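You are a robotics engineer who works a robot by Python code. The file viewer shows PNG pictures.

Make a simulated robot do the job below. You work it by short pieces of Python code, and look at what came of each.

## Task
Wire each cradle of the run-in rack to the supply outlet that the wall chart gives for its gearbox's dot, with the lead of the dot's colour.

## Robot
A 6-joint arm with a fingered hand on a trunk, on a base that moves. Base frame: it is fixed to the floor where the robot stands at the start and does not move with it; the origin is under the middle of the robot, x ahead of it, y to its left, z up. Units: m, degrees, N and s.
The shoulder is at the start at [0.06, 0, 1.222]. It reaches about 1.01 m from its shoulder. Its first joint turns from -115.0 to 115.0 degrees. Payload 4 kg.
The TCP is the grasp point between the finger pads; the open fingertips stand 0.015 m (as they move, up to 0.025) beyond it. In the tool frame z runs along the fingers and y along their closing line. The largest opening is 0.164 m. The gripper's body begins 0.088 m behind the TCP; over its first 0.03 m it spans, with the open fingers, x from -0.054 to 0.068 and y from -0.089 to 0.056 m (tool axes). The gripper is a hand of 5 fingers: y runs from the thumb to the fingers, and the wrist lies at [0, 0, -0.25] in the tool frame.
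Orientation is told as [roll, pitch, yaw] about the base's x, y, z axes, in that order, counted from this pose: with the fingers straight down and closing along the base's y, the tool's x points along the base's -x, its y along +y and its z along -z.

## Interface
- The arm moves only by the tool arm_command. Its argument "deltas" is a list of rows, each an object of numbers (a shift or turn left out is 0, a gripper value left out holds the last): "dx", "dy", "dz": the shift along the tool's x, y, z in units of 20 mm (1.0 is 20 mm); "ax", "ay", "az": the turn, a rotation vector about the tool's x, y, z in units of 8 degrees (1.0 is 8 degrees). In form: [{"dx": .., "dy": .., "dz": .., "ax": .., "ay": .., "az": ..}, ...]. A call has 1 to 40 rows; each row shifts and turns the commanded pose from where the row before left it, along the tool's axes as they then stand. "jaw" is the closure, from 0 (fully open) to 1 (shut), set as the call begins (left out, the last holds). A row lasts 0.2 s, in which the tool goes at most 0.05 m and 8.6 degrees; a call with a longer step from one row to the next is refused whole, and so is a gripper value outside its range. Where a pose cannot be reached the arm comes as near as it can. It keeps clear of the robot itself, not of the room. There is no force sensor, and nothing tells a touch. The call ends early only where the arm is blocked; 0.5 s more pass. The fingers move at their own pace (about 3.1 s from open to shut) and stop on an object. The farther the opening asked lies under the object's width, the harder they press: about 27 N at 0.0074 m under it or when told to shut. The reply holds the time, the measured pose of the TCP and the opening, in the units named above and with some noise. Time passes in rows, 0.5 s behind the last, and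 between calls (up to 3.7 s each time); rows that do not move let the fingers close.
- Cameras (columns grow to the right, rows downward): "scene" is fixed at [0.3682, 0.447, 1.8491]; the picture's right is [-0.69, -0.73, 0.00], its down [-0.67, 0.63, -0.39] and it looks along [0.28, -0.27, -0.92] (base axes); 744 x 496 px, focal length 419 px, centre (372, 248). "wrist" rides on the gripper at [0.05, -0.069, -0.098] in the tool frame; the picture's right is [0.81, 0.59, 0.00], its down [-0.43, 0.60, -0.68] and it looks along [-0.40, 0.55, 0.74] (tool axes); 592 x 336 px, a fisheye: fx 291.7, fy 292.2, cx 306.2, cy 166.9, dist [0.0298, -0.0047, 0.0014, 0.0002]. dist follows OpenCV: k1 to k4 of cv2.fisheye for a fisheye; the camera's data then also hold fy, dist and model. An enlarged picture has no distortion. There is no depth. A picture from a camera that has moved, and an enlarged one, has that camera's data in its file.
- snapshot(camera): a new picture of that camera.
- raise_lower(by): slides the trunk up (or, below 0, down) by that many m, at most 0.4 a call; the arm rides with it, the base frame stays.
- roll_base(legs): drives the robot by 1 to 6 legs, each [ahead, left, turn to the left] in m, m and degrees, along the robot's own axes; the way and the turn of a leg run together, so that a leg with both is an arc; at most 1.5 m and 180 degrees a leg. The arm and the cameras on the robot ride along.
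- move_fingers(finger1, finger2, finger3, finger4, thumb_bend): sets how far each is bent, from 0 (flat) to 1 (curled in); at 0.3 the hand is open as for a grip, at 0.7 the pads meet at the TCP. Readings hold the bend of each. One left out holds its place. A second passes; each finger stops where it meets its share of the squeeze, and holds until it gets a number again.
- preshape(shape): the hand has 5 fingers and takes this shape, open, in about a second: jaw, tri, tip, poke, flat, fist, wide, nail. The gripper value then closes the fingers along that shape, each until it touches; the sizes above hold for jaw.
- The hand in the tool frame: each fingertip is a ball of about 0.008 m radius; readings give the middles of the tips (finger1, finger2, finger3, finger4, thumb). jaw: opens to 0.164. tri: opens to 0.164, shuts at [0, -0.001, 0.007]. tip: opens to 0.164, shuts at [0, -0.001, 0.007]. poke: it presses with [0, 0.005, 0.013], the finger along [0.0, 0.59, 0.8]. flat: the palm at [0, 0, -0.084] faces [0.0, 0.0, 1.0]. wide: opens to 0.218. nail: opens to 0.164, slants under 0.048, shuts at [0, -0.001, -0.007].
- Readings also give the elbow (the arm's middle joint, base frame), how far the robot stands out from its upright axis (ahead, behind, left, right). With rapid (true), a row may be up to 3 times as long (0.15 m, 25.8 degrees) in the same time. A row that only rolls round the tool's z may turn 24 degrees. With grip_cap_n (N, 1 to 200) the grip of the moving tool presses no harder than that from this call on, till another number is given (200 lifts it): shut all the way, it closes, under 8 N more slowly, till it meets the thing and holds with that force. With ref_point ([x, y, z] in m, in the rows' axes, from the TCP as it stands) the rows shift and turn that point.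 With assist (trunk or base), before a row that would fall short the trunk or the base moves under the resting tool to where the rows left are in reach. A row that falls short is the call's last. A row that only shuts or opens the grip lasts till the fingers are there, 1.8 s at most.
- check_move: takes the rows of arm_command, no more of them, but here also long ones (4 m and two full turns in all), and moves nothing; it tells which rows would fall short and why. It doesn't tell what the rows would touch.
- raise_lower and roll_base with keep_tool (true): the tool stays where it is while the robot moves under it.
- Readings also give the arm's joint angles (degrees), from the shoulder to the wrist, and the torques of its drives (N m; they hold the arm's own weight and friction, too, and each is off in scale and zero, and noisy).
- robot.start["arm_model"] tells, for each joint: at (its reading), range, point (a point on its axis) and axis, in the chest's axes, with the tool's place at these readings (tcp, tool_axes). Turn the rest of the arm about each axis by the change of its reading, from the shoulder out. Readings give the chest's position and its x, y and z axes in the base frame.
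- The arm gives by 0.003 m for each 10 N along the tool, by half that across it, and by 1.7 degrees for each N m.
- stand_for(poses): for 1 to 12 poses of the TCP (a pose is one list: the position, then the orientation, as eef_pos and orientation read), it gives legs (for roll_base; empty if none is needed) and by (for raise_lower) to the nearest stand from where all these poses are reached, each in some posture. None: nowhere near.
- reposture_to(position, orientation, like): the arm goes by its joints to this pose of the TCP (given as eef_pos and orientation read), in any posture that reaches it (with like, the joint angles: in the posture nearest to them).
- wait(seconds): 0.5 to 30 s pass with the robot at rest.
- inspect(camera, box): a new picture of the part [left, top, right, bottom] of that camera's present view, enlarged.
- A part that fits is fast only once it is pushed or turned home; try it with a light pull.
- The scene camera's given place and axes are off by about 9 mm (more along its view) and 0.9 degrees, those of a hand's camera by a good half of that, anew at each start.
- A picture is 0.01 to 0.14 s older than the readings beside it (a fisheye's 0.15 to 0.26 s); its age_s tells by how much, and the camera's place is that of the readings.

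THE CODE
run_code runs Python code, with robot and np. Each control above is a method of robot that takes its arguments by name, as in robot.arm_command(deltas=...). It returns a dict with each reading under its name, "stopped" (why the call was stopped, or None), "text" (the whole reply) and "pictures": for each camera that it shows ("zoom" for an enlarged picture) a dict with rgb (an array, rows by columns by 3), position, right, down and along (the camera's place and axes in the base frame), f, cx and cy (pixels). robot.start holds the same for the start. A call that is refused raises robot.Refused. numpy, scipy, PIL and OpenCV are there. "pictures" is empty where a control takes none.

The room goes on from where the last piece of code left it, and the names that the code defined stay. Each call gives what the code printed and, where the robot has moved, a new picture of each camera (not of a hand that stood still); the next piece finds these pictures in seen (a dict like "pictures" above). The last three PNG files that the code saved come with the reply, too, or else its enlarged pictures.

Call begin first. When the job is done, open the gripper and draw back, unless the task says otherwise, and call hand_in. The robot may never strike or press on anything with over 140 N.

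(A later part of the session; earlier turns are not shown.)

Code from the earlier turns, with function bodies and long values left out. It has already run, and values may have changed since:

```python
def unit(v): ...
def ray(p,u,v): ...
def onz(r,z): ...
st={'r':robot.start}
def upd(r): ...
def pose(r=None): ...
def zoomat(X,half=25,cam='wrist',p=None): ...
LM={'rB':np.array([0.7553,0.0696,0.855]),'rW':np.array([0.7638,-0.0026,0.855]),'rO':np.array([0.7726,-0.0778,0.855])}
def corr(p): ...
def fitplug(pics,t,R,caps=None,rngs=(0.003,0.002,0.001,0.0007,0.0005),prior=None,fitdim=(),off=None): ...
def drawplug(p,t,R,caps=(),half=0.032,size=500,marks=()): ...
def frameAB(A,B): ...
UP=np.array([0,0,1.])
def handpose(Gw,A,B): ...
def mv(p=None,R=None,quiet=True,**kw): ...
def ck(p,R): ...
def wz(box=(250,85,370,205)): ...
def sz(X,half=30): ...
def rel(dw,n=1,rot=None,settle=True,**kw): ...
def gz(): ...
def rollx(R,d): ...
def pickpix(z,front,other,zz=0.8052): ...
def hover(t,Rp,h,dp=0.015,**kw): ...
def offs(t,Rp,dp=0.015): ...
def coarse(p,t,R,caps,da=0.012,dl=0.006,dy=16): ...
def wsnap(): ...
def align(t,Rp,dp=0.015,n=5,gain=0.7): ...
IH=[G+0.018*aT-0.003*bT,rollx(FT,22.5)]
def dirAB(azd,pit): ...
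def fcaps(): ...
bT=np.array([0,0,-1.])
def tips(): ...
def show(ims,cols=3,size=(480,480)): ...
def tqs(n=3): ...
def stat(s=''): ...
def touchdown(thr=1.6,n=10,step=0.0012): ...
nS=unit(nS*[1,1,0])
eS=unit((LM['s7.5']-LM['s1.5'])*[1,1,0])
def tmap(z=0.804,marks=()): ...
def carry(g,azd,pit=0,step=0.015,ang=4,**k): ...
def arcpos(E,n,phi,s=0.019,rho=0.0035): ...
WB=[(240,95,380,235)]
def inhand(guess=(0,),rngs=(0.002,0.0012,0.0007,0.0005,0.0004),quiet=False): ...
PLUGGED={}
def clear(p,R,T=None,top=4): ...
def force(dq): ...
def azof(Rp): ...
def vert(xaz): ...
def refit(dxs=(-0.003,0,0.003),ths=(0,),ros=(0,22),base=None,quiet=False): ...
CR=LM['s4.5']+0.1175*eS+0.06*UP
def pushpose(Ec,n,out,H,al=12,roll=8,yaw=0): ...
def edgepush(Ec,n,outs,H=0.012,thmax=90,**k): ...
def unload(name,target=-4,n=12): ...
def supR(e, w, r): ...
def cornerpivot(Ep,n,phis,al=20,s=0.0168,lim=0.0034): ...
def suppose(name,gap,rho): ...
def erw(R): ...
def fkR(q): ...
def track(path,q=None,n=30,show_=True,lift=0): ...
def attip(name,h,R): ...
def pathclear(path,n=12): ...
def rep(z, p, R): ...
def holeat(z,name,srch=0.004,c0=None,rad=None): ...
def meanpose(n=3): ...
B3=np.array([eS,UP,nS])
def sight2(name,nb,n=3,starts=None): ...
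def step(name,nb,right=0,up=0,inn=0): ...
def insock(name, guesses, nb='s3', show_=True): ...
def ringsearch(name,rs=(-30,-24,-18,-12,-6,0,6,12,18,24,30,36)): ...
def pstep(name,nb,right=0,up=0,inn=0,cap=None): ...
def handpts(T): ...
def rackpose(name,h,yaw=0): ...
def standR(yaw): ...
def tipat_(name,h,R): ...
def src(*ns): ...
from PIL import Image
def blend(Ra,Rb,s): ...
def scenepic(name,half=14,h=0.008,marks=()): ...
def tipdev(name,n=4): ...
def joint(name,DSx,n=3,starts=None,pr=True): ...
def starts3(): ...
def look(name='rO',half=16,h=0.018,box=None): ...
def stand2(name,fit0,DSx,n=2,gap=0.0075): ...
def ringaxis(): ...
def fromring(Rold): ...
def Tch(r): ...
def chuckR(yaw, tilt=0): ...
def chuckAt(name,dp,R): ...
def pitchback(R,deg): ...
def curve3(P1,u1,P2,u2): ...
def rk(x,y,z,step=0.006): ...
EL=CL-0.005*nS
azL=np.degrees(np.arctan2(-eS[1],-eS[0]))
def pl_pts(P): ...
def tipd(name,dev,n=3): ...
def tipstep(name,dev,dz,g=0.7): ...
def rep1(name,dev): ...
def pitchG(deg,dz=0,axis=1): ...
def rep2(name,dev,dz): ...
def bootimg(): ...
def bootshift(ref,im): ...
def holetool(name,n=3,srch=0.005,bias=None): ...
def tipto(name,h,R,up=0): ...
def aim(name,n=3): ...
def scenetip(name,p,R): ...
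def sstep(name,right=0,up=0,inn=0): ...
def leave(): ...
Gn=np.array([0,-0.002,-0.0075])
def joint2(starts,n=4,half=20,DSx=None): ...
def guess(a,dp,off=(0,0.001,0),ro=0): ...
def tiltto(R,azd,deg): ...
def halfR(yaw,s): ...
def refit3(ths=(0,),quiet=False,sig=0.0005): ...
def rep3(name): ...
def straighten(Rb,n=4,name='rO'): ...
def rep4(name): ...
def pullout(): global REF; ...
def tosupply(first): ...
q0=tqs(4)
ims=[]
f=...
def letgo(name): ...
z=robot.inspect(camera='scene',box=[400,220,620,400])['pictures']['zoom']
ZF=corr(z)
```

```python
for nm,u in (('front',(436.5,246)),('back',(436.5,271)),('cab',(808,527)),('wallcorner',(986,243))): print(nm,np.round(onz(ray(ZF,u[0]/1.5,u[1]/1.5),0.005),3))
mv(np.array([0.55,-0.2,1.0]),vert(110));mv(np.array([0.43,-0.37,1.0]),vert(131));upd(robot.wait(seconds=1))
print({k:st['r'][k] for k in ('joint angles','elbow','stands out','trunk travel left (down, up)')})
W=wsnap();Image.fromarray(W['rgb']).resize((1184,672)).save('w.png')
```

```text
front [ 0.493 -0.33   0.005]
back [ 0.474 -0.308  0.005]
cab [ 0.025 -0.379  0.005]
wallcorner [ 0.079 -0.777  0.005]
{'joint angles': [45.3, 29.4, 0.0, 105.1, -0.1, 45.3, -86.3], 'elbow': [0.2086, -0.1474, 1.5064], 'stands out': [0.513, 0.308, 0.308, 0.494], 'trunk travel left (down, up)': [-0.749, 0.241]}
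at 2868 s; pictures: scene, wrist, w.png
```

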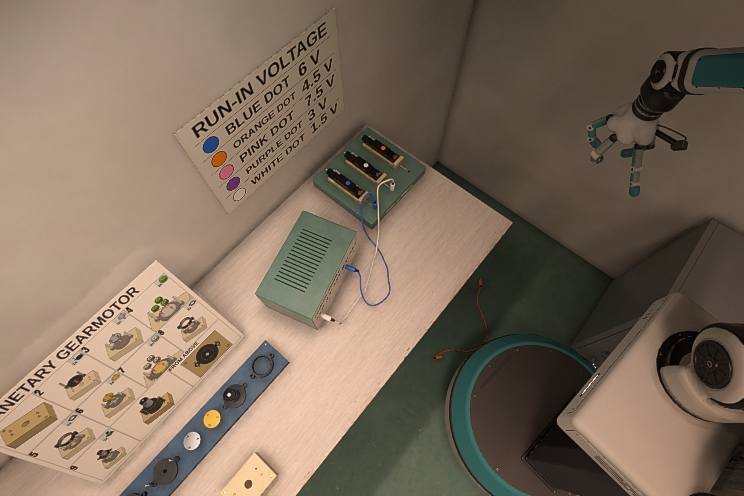

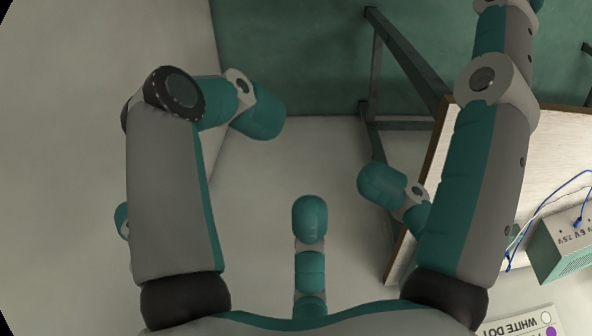

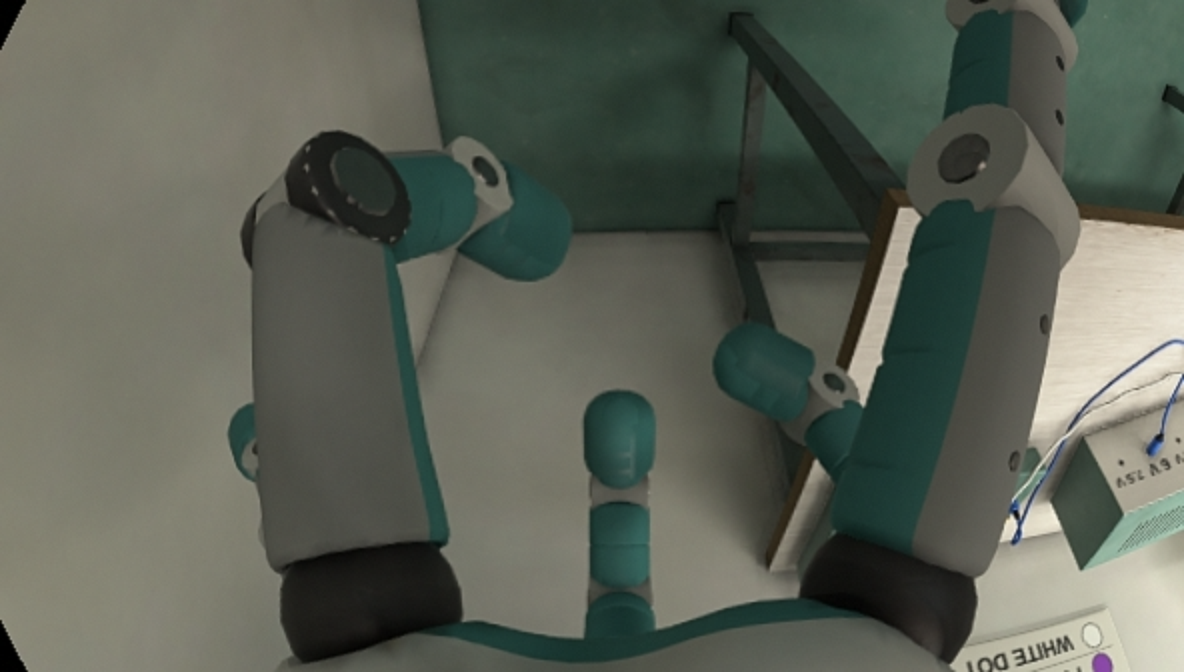

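```python
print('leg',np.round(onz(ray(W,740/2,18/2),0.0),3),'corner',np.round(onz(ray(W,893/2,193/2),0.8),3))
r=upd(robot.raise_lower(by=-0.35));print(r['stopped'],r['eef_pos'],r['elbow']);A=[robot.snapshot(camera='scene')['pictures']['scene']['rgb']]
if not r['stopped']:
    r=upd(robot.raise_lower(by=-0.33));print(r['stopped'],r['eef_pos'],r['elbow'],r['joint angles'])
upd(robot.wait(seconds=1));Image.fromarray(A[0]).save('a.png')
```

```text
leg [ 0.537 -0.133  0.   ] corner [ 0.481 -0.194  0.8  ]
None [0.4284, -0.3712, 0.6504] [0.2077, -0.1493, 1.1607]
None [0.4295, -0.3718, 0.3209] [0.2081, -0.1484, 0.8314] [45.2, 29.6, 0.0, 105.1, -0.1, 45.0, -86.3]
at 2878 s; pictures: scene, wrist, a.png
```

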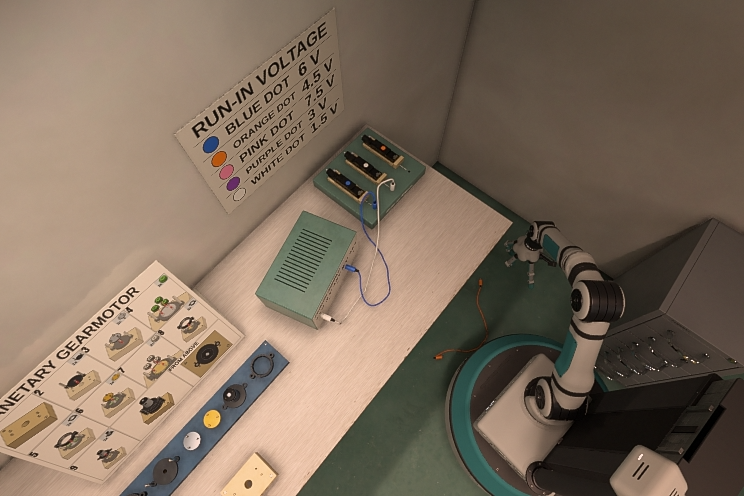

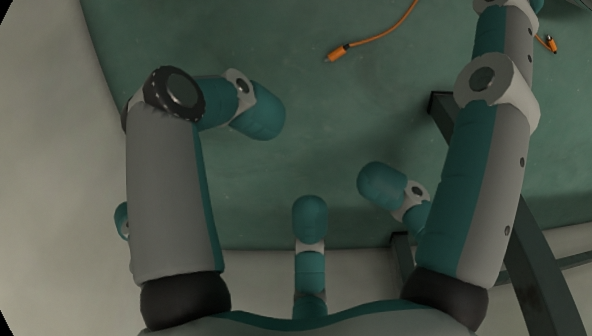

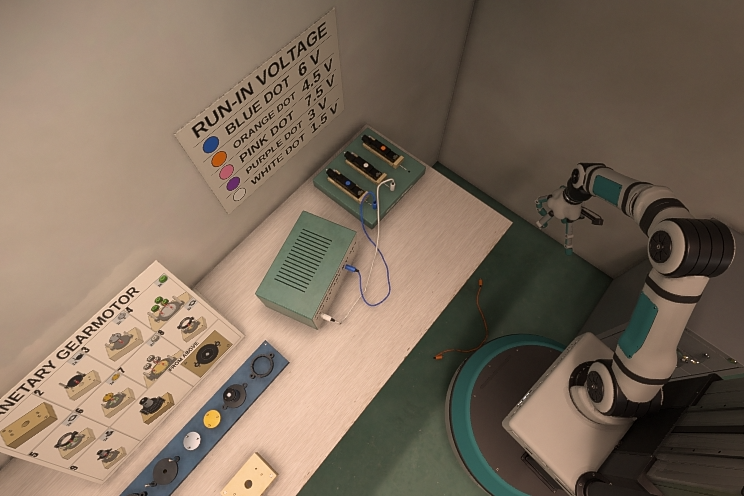

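```python
ZO=[-0.800]
def tblprior(t,R): return np.array([(t[2]-0.8052-ZO[0])/0.00005,R[2,0]/0.003])
def seeplug(t,Rp,rngs=(0.001,0.0007,0.0005),**k):
    z=zoomat(t-0.01*Rp[:,0],60,p=wsnap());cp=fcaps();Rp=rollx(frameAB(Rp[:,0]*[1,1,0],UP),22.5);t=np.r_[t[:2],0.8052+ZO[0]]
    t,Rp=coarse(z,t,Rp,cp,**k);t,Rp=fitplug([z],t,Rp,[cp],rngs=rngs,prior=tblprior);return t,Rp,drawplug(z,t,Rp,cp)
aT=unit([-1,-0.06,0]);FT=frameAB(aT,bT);G=np.array([0,-0.0012,-0.007]);WB[0]=(245,105,385,245)
t,Rp=pickpix(seen['wrist'],(329,58),(344,49),zz=0.0052);print(np.round(t,4),azof(Rp))
t=np.array([0.493,-0.330,0.0052]);Rp=rollx(frameAB(np.array([0.019,-0.022,0]),UP),22.5)
A_=unit(Rp[:,0]);P=handpose(np.r_[(t-0.016*A_)[:2],0.012],A_,UP);print(ck(*P));track([P])
hover(t,Rp,0.15,dp=0.016);W5=wsnap();hover(t,Rp,0.07,dp=0.016);upd(robot.wait(seconds=0.5));print(st['r']['joint angles'],st['r']['chest position'])
t,Rp,im=seeplug(t,Rp,da=0.012,dl=0.008,dy=12);print(np.round(t,4),azof(Rp));show([im])
```

```text
[ 0.4949 -0.3345  0.0052] -50.23579983614505
every row is in reach
[ 37.  71.  88.   0.  21. -81.]  wrist range [ -0.  21. -86.] [  0.  45. -81.] err 0.0
[37.0, 62.7, 0.0, 93.9, 0.9, 23.3, -82.1] [0.0018, -0.0004, 0.5414]
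[ 0.4953 -0.3348  0.0052] -47.08365738408751
at 2883 s; pictures: scene, wrist, s212.png
```

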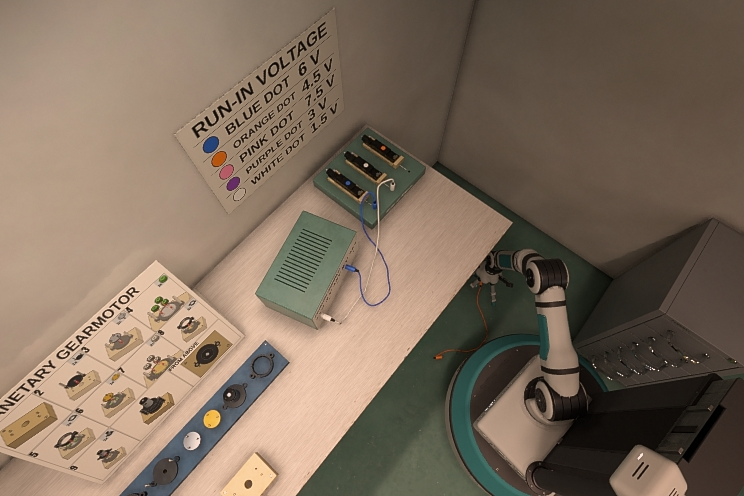

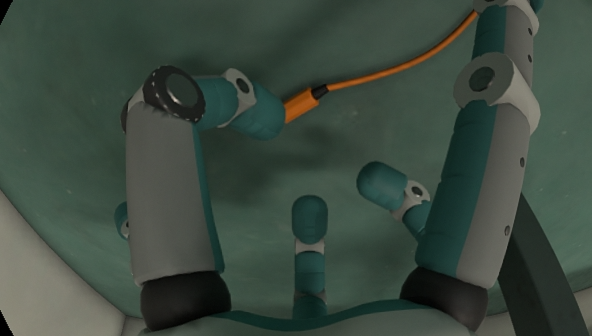

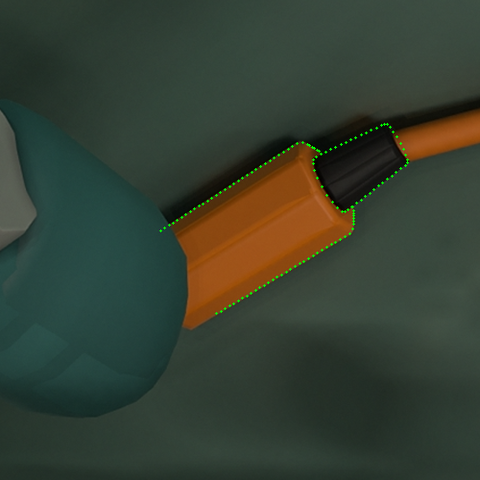

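```python
dp=0.016
hover(t,Rp,0.036,dp=dp);t,Rp,im=seeplug(t,Rp,da=0.006,dl=0.005,dy=8)
upd(robot.arm_command(deltas=[{}]*4,jaw=0.82,grip_cap_n=200))
hover(t,Rp,0.023,dp=dp);t,Rp,im=align(t,Rp,dp=dp,n=4)
rel([0,0,0.0135-gz()[2]],3);touchdown(thr=1.3,n=13)
zt=np.mean([ (upd(robot.wait(seconds=0.5)),gz()[2])[1] for _ in range(4)]);print('touch at',zt)
ZO[0]=zt-0.8072;t,Rp,im2=seeplug(t,Rp,da=0.004,dl=0.004,dy=4);o,Ah=offs(t,Rp,dp);print('off',np.round(o*[1000,1000,1],1))
show([im,im2],size=(560,560))
```

```text
off [ 0.6 -0.1 -0.3] [ 0.4837 -0.3227  0.0251]
[ 0.4832 -0.3227  0.0101] [ 0.04  0.03 -0.12 -0.16 -0.    0.   -0.02] [-10.4, -8.1, -7.9, -10.9, -7.1]
[ 0.4846 -0.3247  0.0103] [-0.2  -0.2  -0.12 -0.12 -0.03 -0.01  0.03] [-10.4, -8.1, -7.9, -10.9, -7.1]
[ 0.4844 -0.323   0.009 ] [ 0.03 -0.07 -0.26 -0.13 -0.03  0.01  0.  ] [-10.4, -8.1, -7.9, -10.9, -7.1]
[ 0.4859 -0.3227  0.0082] [ 0.07 -0.02  0.1  -0.15  0.05 -0.02  0.01] [-10.4, -8.1, -7.9, -10.9, -7.1]
[ 0.4859 -0.3227  0.0082] [ 0.15 -0.08  0.07 -0.16  0.   -0.   -0.04] [-10.4, -8.1, -7.9, -10.9, -7.1]
[ 0.4857 -0.3235  0.0063] [ 0.02  1.06  0.11  0.37  0.1  -0.04 -0.01] [-10.4, -7.3, -7.7, -10.9, -7.9]
touch at 0.006303603865581903
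off [-1.7 -1.3 -0.6]
at 2904 s; pictures: scene, wrist, s213.png
```

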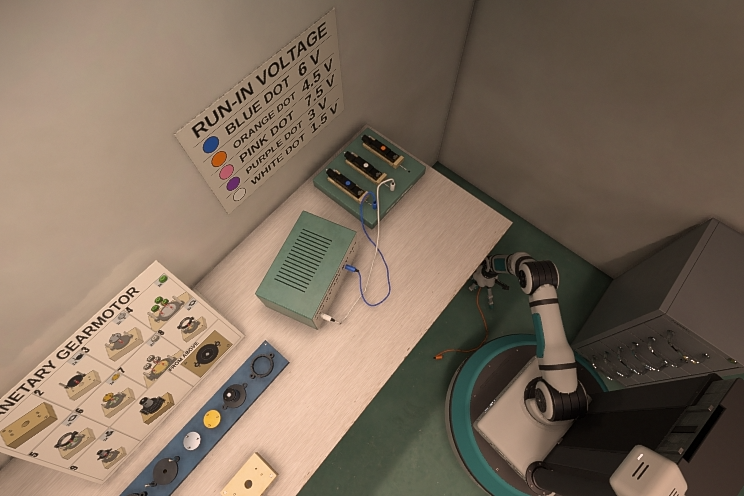

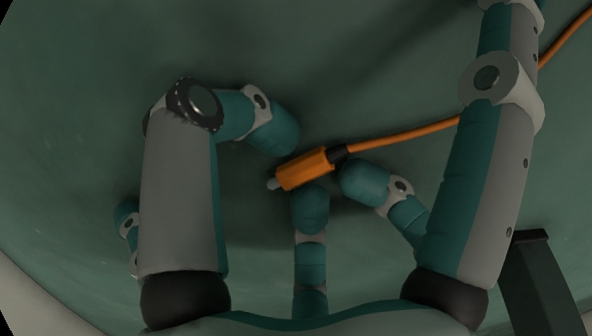

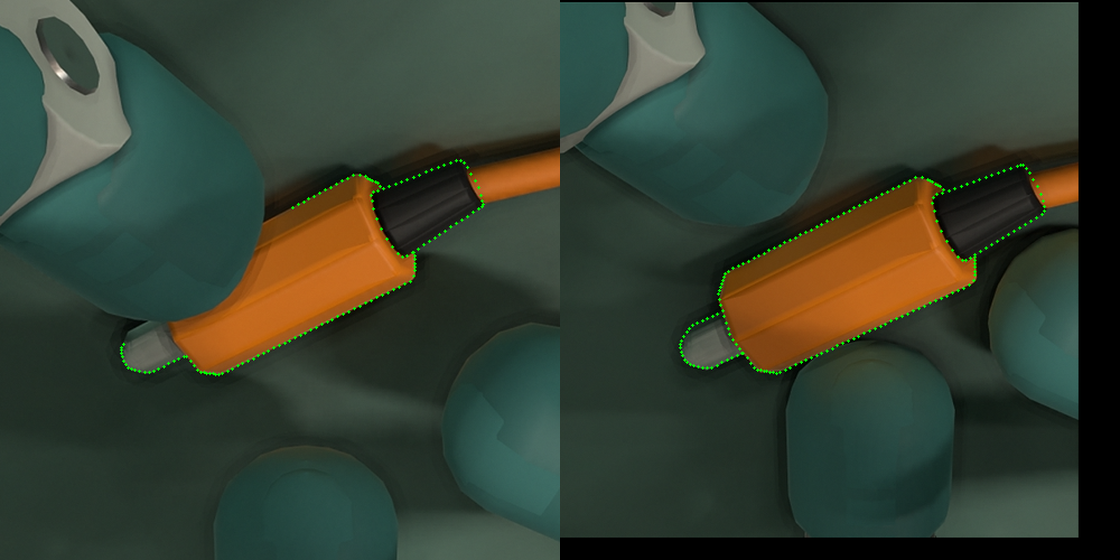

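```python
rel([0,0,0.001]);rel(0.8*(o[0]*Ah+o[1]*np.cross(Ah,UP)));rel([0,0,-0.0012]);t,Rp,im2=seeplug(t,Rp,da=0.004,dl=0.004,dy=4);o,Ah=offs(t,Rp,dp);print('off',np.round(o*[1000,1000,1],1),gz())
upd(robot.arm_command(deltas=[{}]*6,jaw=1.0,grip_cap_n=5));print('opening',st['r']['opening'])
rel([0,0,0.016],2);rel([0,0,0.02],2);stat()
IH[:]=[G+dp*aT+[0,0,-0.0007],rollx(FT,22.5)];im=inhand();aT=np.array([-1.,0,0]);FT=frameAB(aT,bT);G=Gn.copy()
show([im2,refit()],size=(560,560))
```

```text
off [-0.1  3.2 -0.5] [ 0.4862 -0.3201  0.0065]
opening 0.013
 [ 0.4845 -0.3212  0.0406] [0.54, -25.26, -0.73, -3.38, 0.0, 0.0, -0.17] bend [0.14, 0.73, 0.73, 0.16, 0.61] [[102.5, -32.9, -1.9], [7.9, 10.6, -9.7], [-7.5, 11.6, -8.0], [-100.7, -33.6, -0.7], [0.6, -13.9, -7.5]]
front [-15.8  -2.3  -7. ] tip [-24.8  -2.7  -7. ] axis [-0.999 -0.048  0.004] theta 0.2 | pinch from front 15.8 off -0.1 sc 4.6
front [-15.8  -2.3  -7. ] tip [-24.8  -2.8  -7. ] axis [-0.999 -0.049  0.003] theta 0.2 | grip from front 15.8 axis off [-0.   0.4  0.4] sc 4.7
at 2911 s; pictures: scene, wrist, s214.png
```

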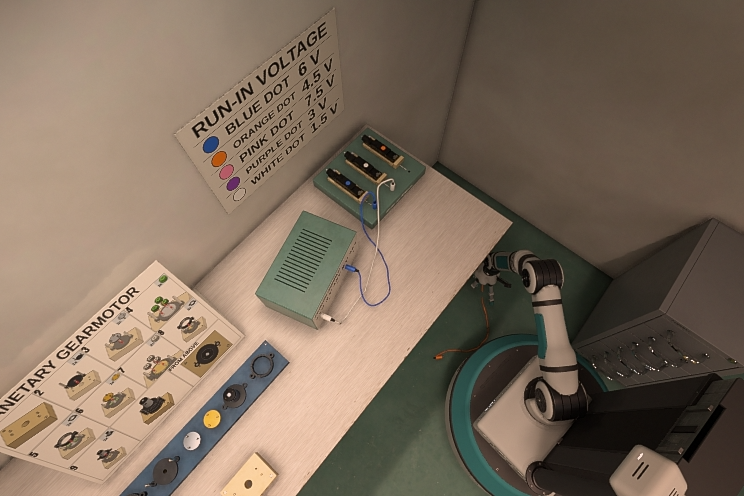

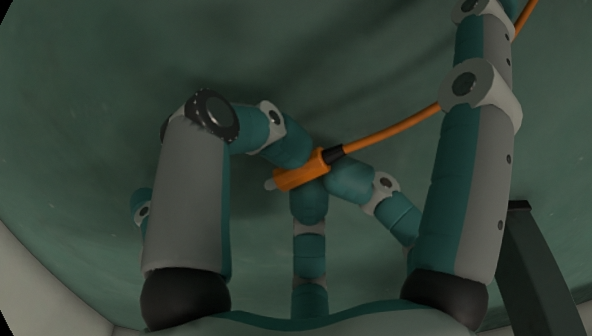

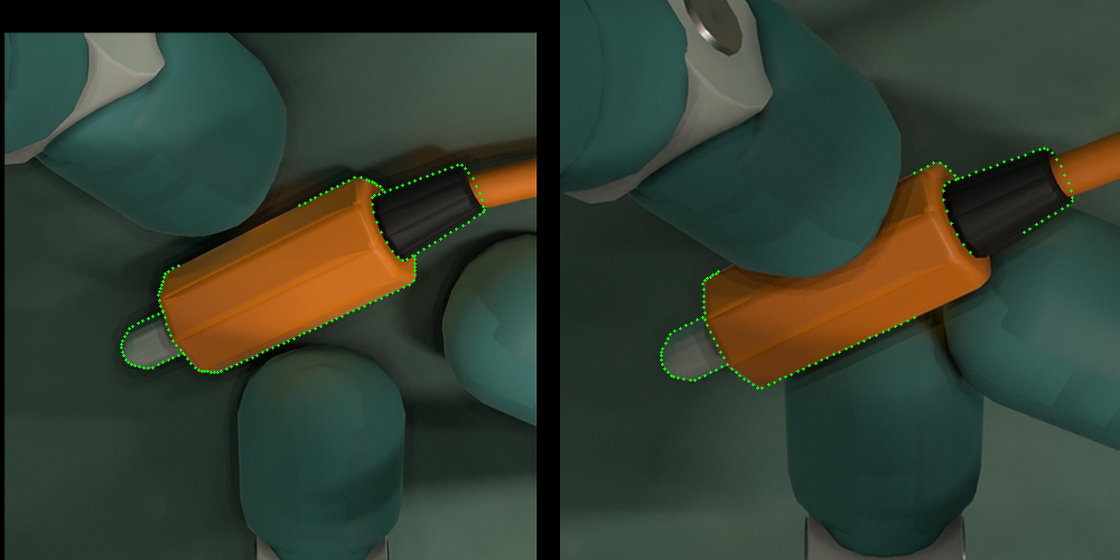

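```python
ZO[0]=0.0
mv(np.array([0.45,-0.33,0.16]),vert(131),step=0.012);mv(np.array([0.42,-0.36,0.32]),vert(131),step=0.012);upd(robot.wait(seconds=0.5));A=[refit(dxs=(0,),ros=(0,))]
box=[400,150,680,400]
A.append(robot.inspect(camera='scene',box=box)['pictures']['zoom']['rgb'])
r=upd(robot.raise_lower(by=0.33));print(r['stopped'],r['eef_pos']);upd(robot.wait(seconds=2));A+=[refit(dxs=(0,),ros=(0,)),robot.inspect(camera='scene',box=box)['pictures']['zoom']['rgb']]
show(A,cols=4,size=(450,450))
```

```text
front [-15.8  -2.3  -7.6] tip [-24.8  -2.8  -8.1] axis [-0.998 -0.049 -0.049] theta -2.8 | grip from front 15.8 axis off [-0.1  0.4  0.6] sc 4.9
None [0.4207, -0.3607, 0.6491]
front [-15.7  -2.4  -8. ] tip [-24.6  -2.7  -8.6] axis [-0.997 -0.04  -0.066] theta -3.8 | grip from front 15.7 axis off [-0.   0.3  0.6] sc 4.5
at 2925 s; pictures: scene, wrist, s215.png
```

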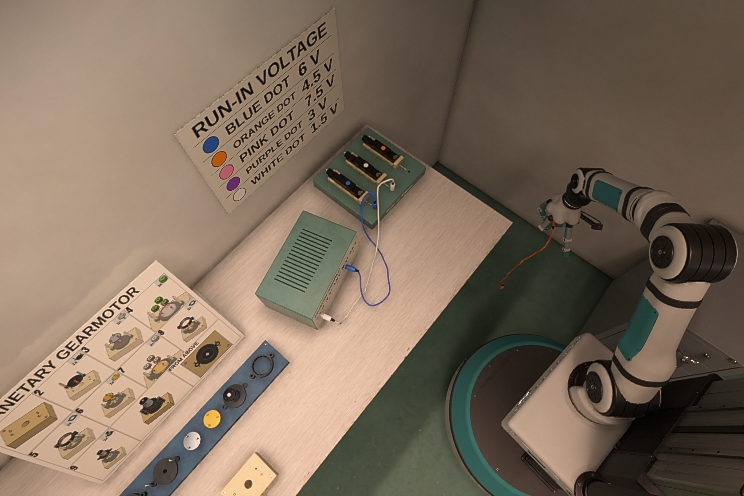

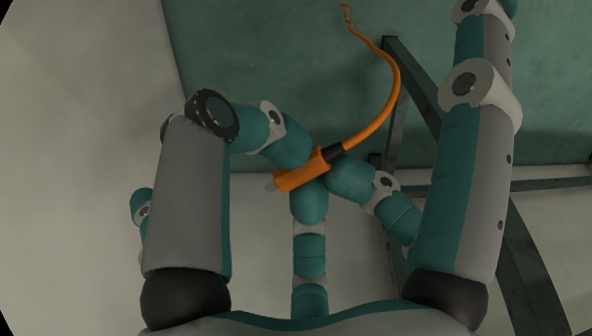

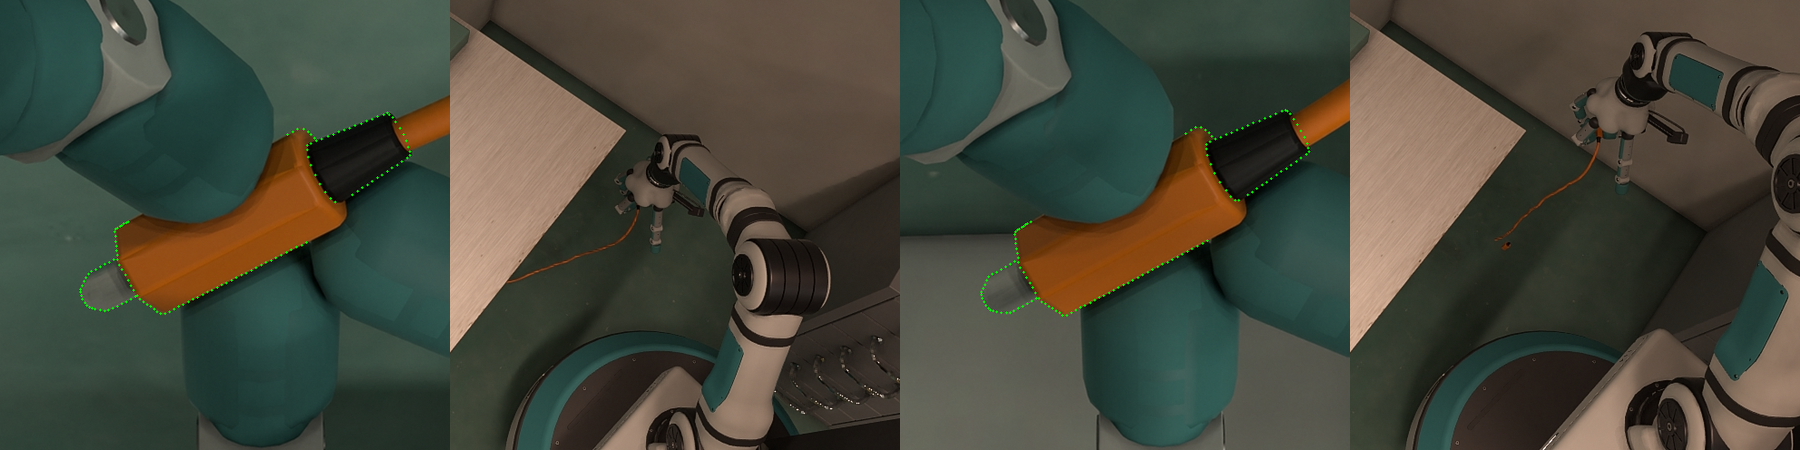

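```python
r=upd(robot.raise_lower(by=0.35));print(r['stopped'],r['eef_pos']);r=upd(robot.raise_lower(by=0.22));print(r['stopped'],r['eef_pos'],r['trunk travel left (down, up)']);upd(robot.wait(seconds=2))
P1=(np.array([0.40,-0.33,1.38]),vert(131));P2=(np.array([0.58,-0.03,1.38]),vert(160))
track([P1,P2]);print(ck(*P1));im=refit(dxs=(0,),ros=(0,))
```

```text
None [0.4204, -0.3606, 0.9991]
None [0.4206, -0.3608, 1.2201] [-0.969, 0.021]
[ 44.   9. 108.   0.  63. -85.]  wrist range [ -0.  44. -86.] [  0.  63. -85.] err 0.0
[  3.  16.  99.   0.  65. -73.]  wrist range [  0.  62. -85.] [  0.  65. -73.] err 0.0
every row is in reach
front [-16.1  -1.9  -7.4] tip [-25.   -2.3  -8.1] axis [-0.996 -0.042 -0.081] theta -4.7 | grip from front 16.0 axis off [-0.1  0.8  1.4] sc 4.7
at 2939 s; pictures: scene, wrist, 5212_zoom.png
```

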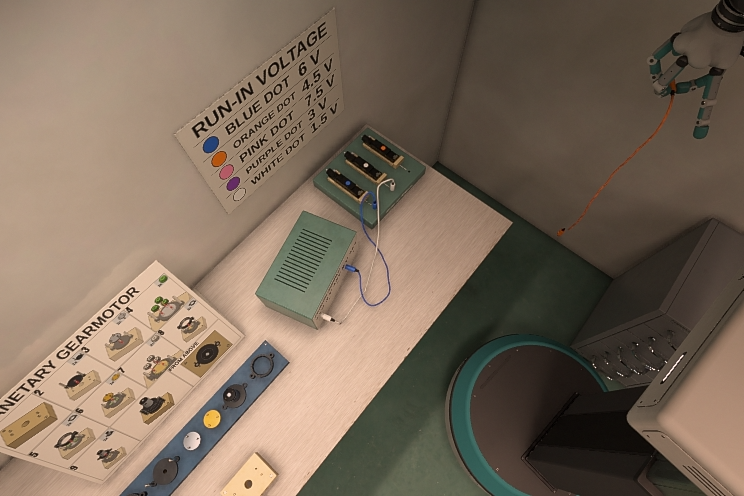

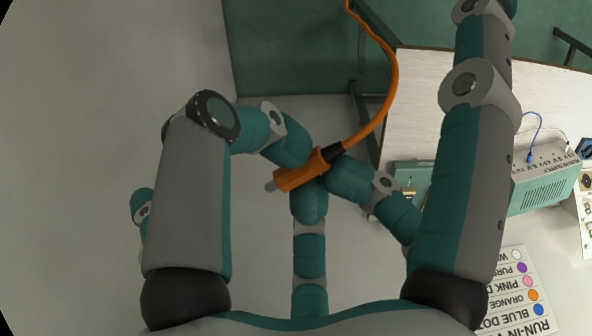

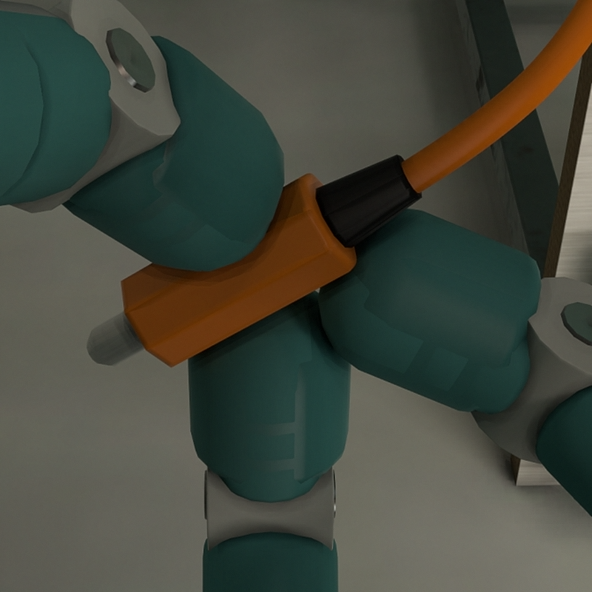

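```python
mv(*P1,step=0.015);mv(np.array([0.50,-0.18,1.385]),vert(185),step=0.012,ang=4);mv(np.array([0.60,-0.01,1.385]),vert(240),step=0.010,ang=3);upd(robot.wait(seconds=2))
A=[robot.inspect(camera='scene',box=[330,60,630,330])['pictures']['zoom']['rgb']];print(st['r']['joint angles'])
mv(np.array([0.60,0.0,1.335]),vert(242),step=0.008);A.append(robot.inspect(camera='scene',box=[330,60,630,330])['pictures']['zoom']['rgb'])
mv(np.array([0.585,0.14,1.20]),vert(255),step=0.010,ang=3);A.append(robot.inspect(camera='scene',box=[330,60,630,330])['pictures']['zoom']['rgb'])
A.append(refit(dxs=(0,),ros=(0,)))
show(A,cols=4,size=(450,450))
```

```text
[1.0, 19.3, 0.0, 94.0, 0.0, 66.8, -150.7]
front [-15.9  -1.3  -8.3] tip [-24.9  -1.3  -9.2] axis [-0.995  0.002 -0.097] theta -5.5 | grip from front 15.9 axis off [-0.1  0.7  0.7] sc 5.6
at 2964 s; pictures: scene, wrist, s216.png
```

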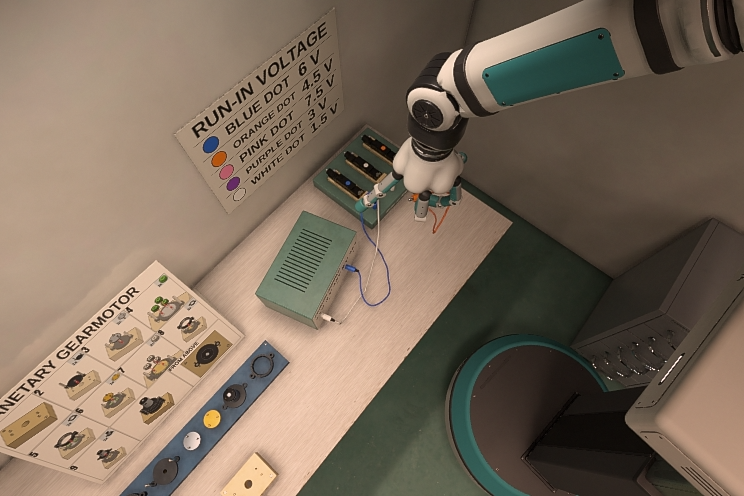

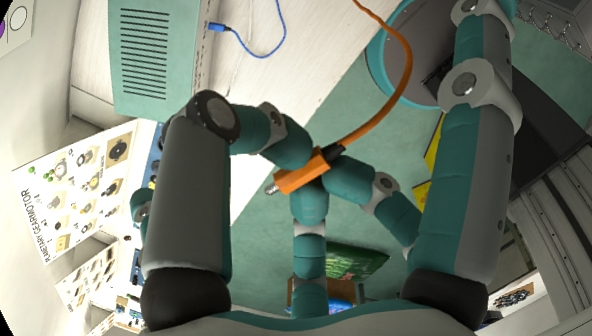

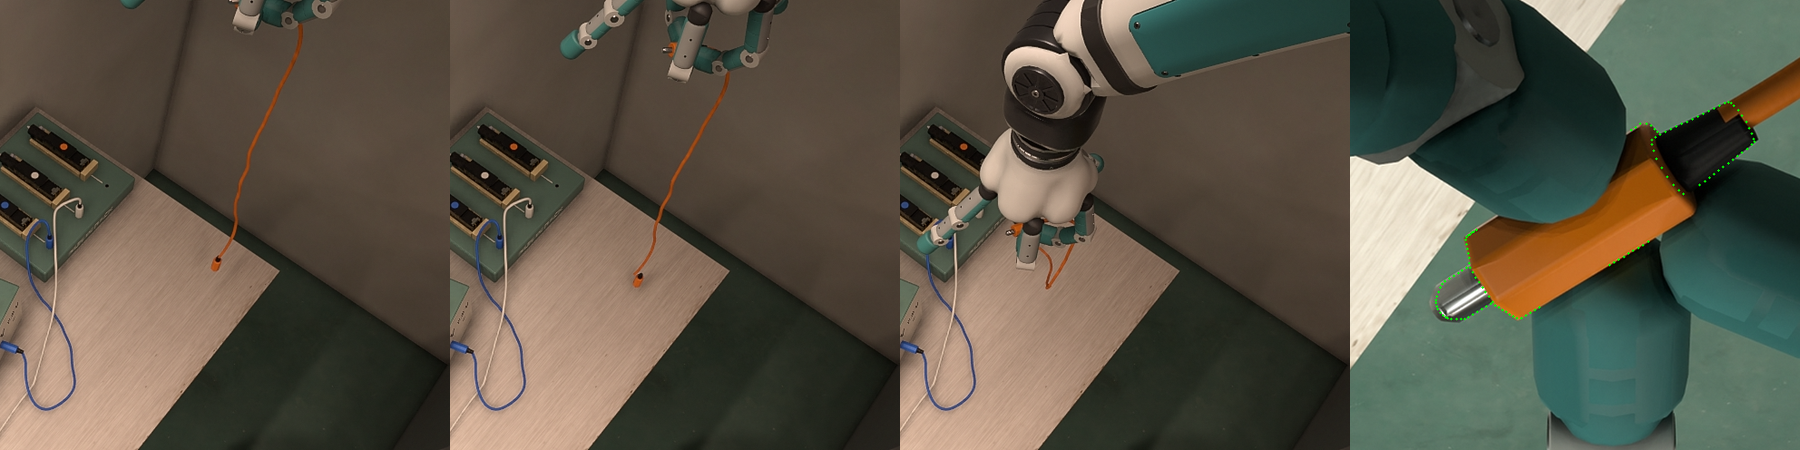

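```python
mv(np.array([0.575,0.30,1.03]),vert(272),step=0.010,ang=3);print(st['r']['joint angles'])
r=upd(robot.raise_lower(by=1.2211-st['r']['chest position'][2],keep_tool=True));print(r['stopped'],r['joint angles'],r['chest position'],r['eef_pos'])
im=refit(dxs=(0,),ros=(0,));show([im,robot.inspect(camera='scene',box=[330,140,530,340])['pictures']['zoom']['rgb']],size=(600,600))
```

```text
[-30.2, 59.1, 0.0, 84.8, 0.2, 35.8, -151.9]
None [-30.2, 36.2, 0.0, 89.1, 0.2, 54.5, -151.8] [0.0017, 0.0017, 1.2239] [0.5734, 0.3015, 1.0327]
front [-15.7  -2.   -9.5] tip [-24.5  -2.4 -11.2] axis [-0.98  -0.046 -0.196] theta -11.3 | grip from front 15.7 axis off [-0.3  0.7  1.1] sc 5.6
at 2974 s; pictures: scene, wrist, s217.png
```

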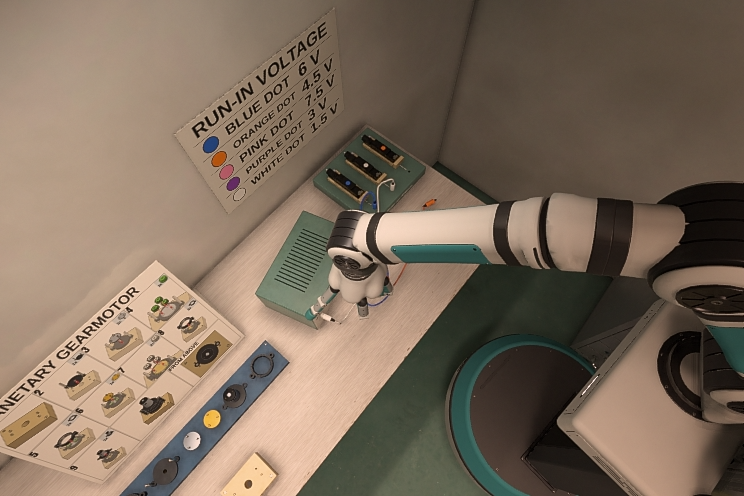

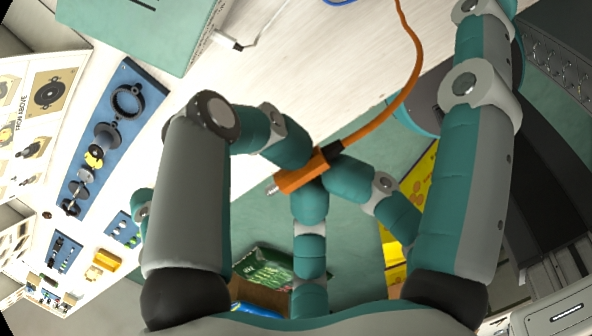

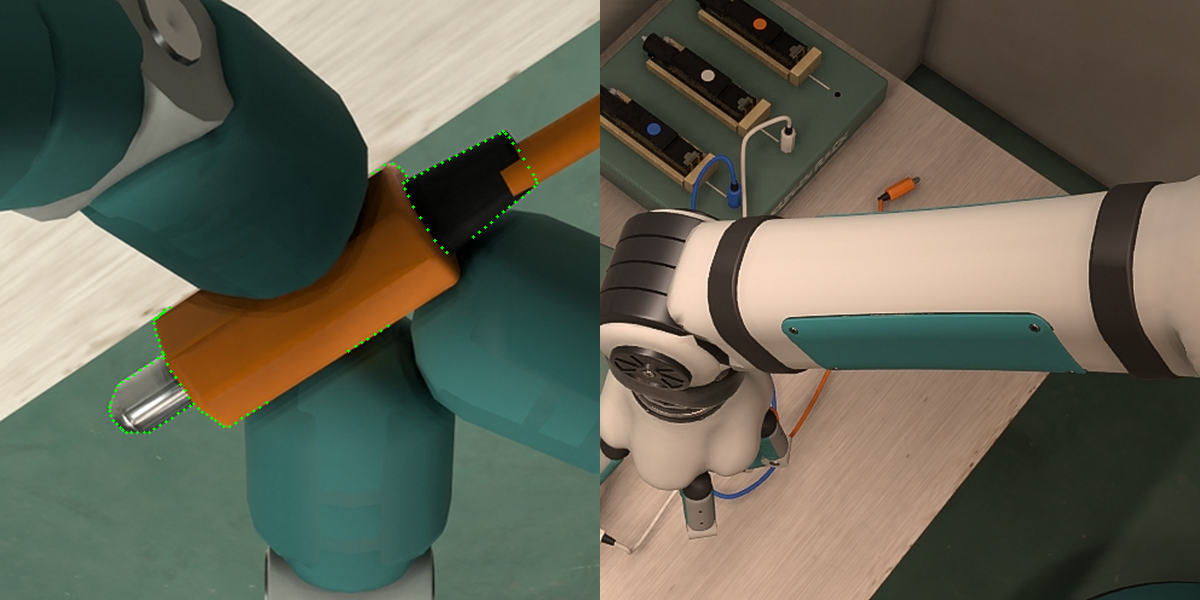

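```python
sB=0.0172;P5=handpose(arcpos(EL,-eS,-4,s=sB,rho=0.003)+[0,0,0.025],*dirAB(azL,19))
path=[handpose(np.array([0.59,0.36,0.98]),*dirAB(105,12)),P5];print(pathclear(path));track(path)
for P in path: mv(*P,step=0.01,ang=3)
carry(arcpos(EL,-eS,-4,s=sB,rho=0.003)+[0,0,0.004],azL,19,step=0.004);q0=tqs(3)
ims=cornerpivot(EL,-eS,[-2,6,14,22,30,37,44,49,54],al=19,s=sB)
show(ims[::2],cols=5,size=(360,360))
```

```text
[('th-supply', 64.7), ('th-supply', 24.6)]
[ -38.   51.   73.  -13.   61. -150.]  wrist range [ -13.   54. -152.] [   0.   61. -150.] err 0.0
[ -42.   68.   48.  -19.   71. -153.]  wrist range [ -19.   61. -153.] [ -13.   71. -150.] err 0.0
-2 [ 0.1  0.  -0.4] 0.0121 front [-16.   -2.4  -8.6] tip [-24.9  -3.  -10. ] axis [-0.986 -0.059 -0.156] theta -9.0 | grip from front 16.0 axis off [-0.3  0.5  1.4] sc 6.2
6 [0.3 0.8 2.4] 0.0124 front [-15.9  -2.1  -7.1] tip [-24.9  -2.5  -7.4] axis [-0.999 -0.037 -0.037] theta -2.1 | grip from front 15.9 axis off [-0.1  0.4  1. ] sc 5.7
14 [0.  0.7 0.8] 0.0126 front [-15.1  -2.6  -5. ] tip [-24.   -3.   -3.6] axis [-0.987 -0.039  0.159] theta 9.2 | grip from front 15.3 axis off [ 0.  -0.   0.1] sc 5.8
22 [-0.7  1.4  1.1] 0.0127 front [-15.7  -2.5  -4.1] tip [-24.5  -3.1  -2.4] axis [-0.98  -0.063  0.191] theta 11.0 | grip from front 16.1 axis off [0.  0.5 0.3] sc 5.7
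30 [-0.5  1.   0.5] 0.0127 front [-15.2  -1.7  -2.9] tip [-23.8  -2.3  -0.1] axis [-0.949 -0.058  0.309] theta 18.0 | grip from front 15.9 axis off [-0.2  1.2 -0.3] sc 5.6
37 [-0.3 -0.1  0. ] 0.0125 front [-14.8  -1.9  -1.4] tip [-23.   -2.6   2.3] axis [-0.909 -0.078  0.41 ] theta 24.2 | grip from front 15.9 axis off [-0.3  1.3 -0.5] sc 5.3
44 [-0.2  1.3  0.9] 0.0126 front [-14.4  -2.1  -0.5] tip [-22.   -2.8   4.2] axis [-0.849 -0.077  0.523] theta 31.5 | grip from front 15.9 axis off [-0.9  1.1 -1.3] sc 5.5
49 [-0.3  0.7  0.4] 0.0126 front [-14.   -2.3  -0.2] tip [-21.4  -3.1   4.8] axis [-0.823 -0.092  0.561] theta 34.1 | grip from front 15.6 axis off [-1.1  1.1 -1.5] sc 5.4
54 [-0.4  0.3  0.2] 0.0123 front [-14.   -2.8   0. ] tip [-21.2  -3.8   5.3] axis [-0.804 -0.115  0.584] theta 35.7 | grip from front 15.7 axis off [-1.3  1.  -1.6] sc 5.5
bend [0.14, 0.73, 0.73, 0.16, 0.62] [[102.5, -32.9, -1.9], [9.1, 10.9, -7.7], [-8.5, 11.4, -8.0], [-100.7, -33.6, -0.7], [-0.2, -12.4, -8.1]]
at 2999 s; pictures: scene, wrist, s218.png
```

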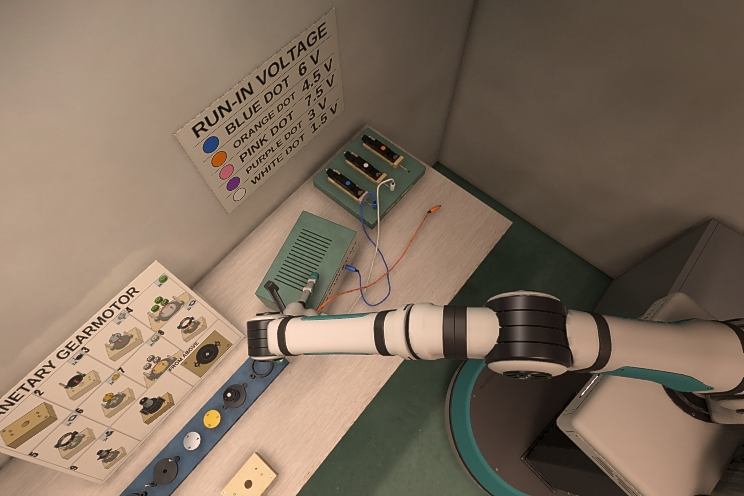

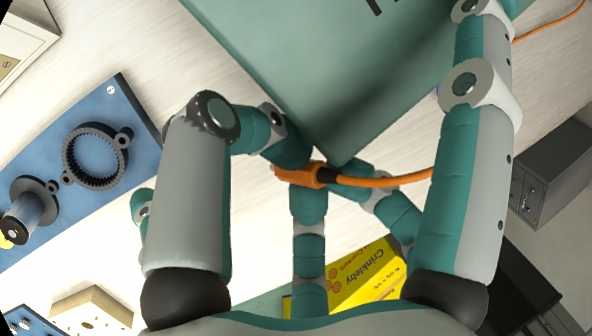

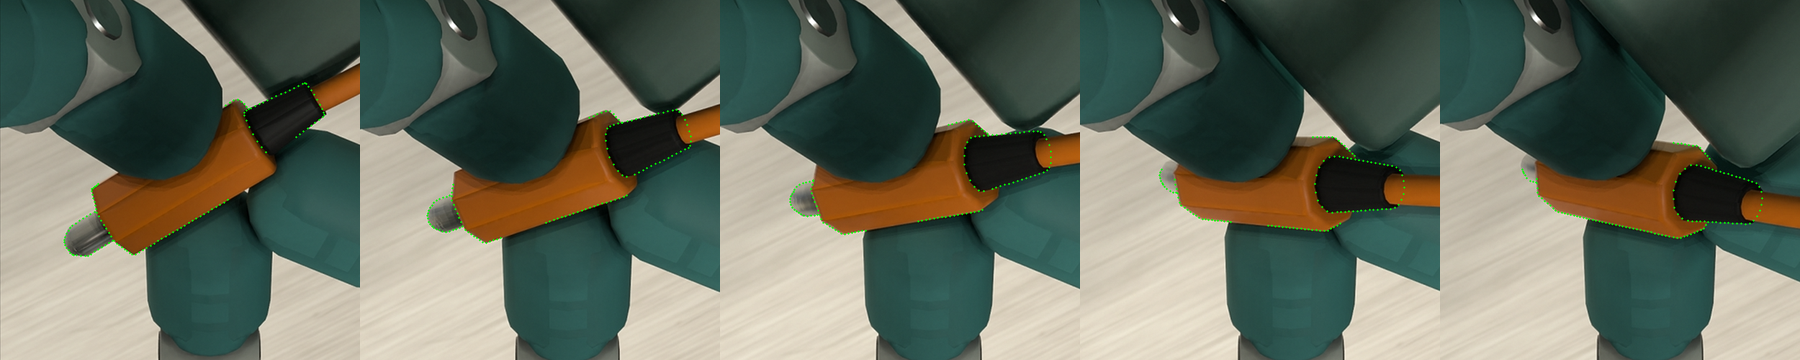

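```python
rel(-0.008*eS+0.003*UP,4);rel([0,0,0.04],4);upd(robot.wait(seconds=0.5));im=refit(dxs=(0,),ros=(0,))
Ec=CR-0.0135*eS;kw2=dict(roll=8,yaw=-16);Pst=pushpose(Ec,nS,0.03,0.0115,**kw2)
tp,fr=pl_pts(pushpose(Ec,nS,0.02,0.0115,**kw2));print(np.round(1000*B3@(tp-CR),1))
path=[handpose(np.array([0.60,0.36,0.98]),*dirAB(95,12)),handpose(np.array([0.62,0.24,0.985]),*dirAB(40,12)),(Pst[0]+[0,0,0.04]+0.005*nS,Pst[1])]
print(pathclear(path+[Pst]))
for P in path: mv(*P,step=0.012,ang=4)
mv(*Pst,step=0.006);mv(*pushpose(Ec,nS,0.023,0.0115,**kw2),step=0.003);q0=tqs(3);im=refit(dxs=(0,),ros=(0,))
ims=edgepush(Ec,nS,[0.019,0.0165,0.014,0.012,0.0105],H=0.0115,thmax=60,**kw2)
show([im]+ims,size=(450,450))
```

```text
front [-14.1  -2.9  -0.2] tip [-21.4  -4.    4.9] axis [-0.813 -0.119  0.571] theta 34.8 | grip from front 15.7 axis off [-1.3  0.9 -1.7] sc 5.6
[-8.2 -5.3  2.4]
[('f2-supply', 27.6), ('f4-supply', 32.0), ('f4-supply', 18.4), ('f3-supply', 5.8)]
front [-13.9  -2.6   0.4] tip [-21.   -3.5   5.8] axis [-0.79  -0.098  0.605] theta 37.3 | grip from front 15.8 axis off [-1.4  0.9 -1.7] sc 5.4
0.019 [-0.  -0.1 -0. ] 0.0126 front [-13.9  -2.5  -0.1] tip [-21.   -3.3   5.3] axis [-0.796 -0.082  0.6  ] theta 36.8 | grip from front 15.5 axis off [-1.5  0.7 -1.9] sc 6.0
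0.0165 [-0.6  0.1 -0.2] 0.0117 front [-12.9  -3.    2.2] tip [-19.3  -4.5   8.4] axis [-0.708 -0.156  0.689] theta 43.6 | grip from front 16.0 axis off [-1.6  1.4 -1.4] sc 6.0
0.014 [-0.7 -0.  -0.2] 0.0117 front [-11.1  -4.1   2.4] tip [-16.7  -5.7   9.3] axis [-0.618 -0.185  0.764] theta 49.9 | grip from front 14.8 axis off [-2.   0.7 -1.4] sc 5.9
0.012 [-1.7 -1.8  0.9] 0.0121 front [-9.9 -4.3  2.2] tip [-14.8  -6.    9.6] axis [-0.548 -0.184  0.816] theta 54.7 | grip from front 13.8 axis off [-2.3  0.2 -1.5] sc 5.8
0.0105 [-2.8 -1.1  2.3] 0.0119 front [-9.2 -4.4  1.5] tip [-14.1  -6.    8.9] axis [-0.536 -0.175  0.826] theta 55.7 | grip from front 12.8 axis off [-2.4 -0.2 -1.6] sc 5.8
bend [0.23, 0.73, 0.73, 0.18, 0.61] [[93.5, -29.9, 2.9], [8.1, 8.7, -8.0], [-7.8, 11.3, -8.3], [-97.8, -32.1, 1.3], [-0.2, -12.4, -8.1]]
at 3025 s; pictures: scene, wrist, s219.png
```

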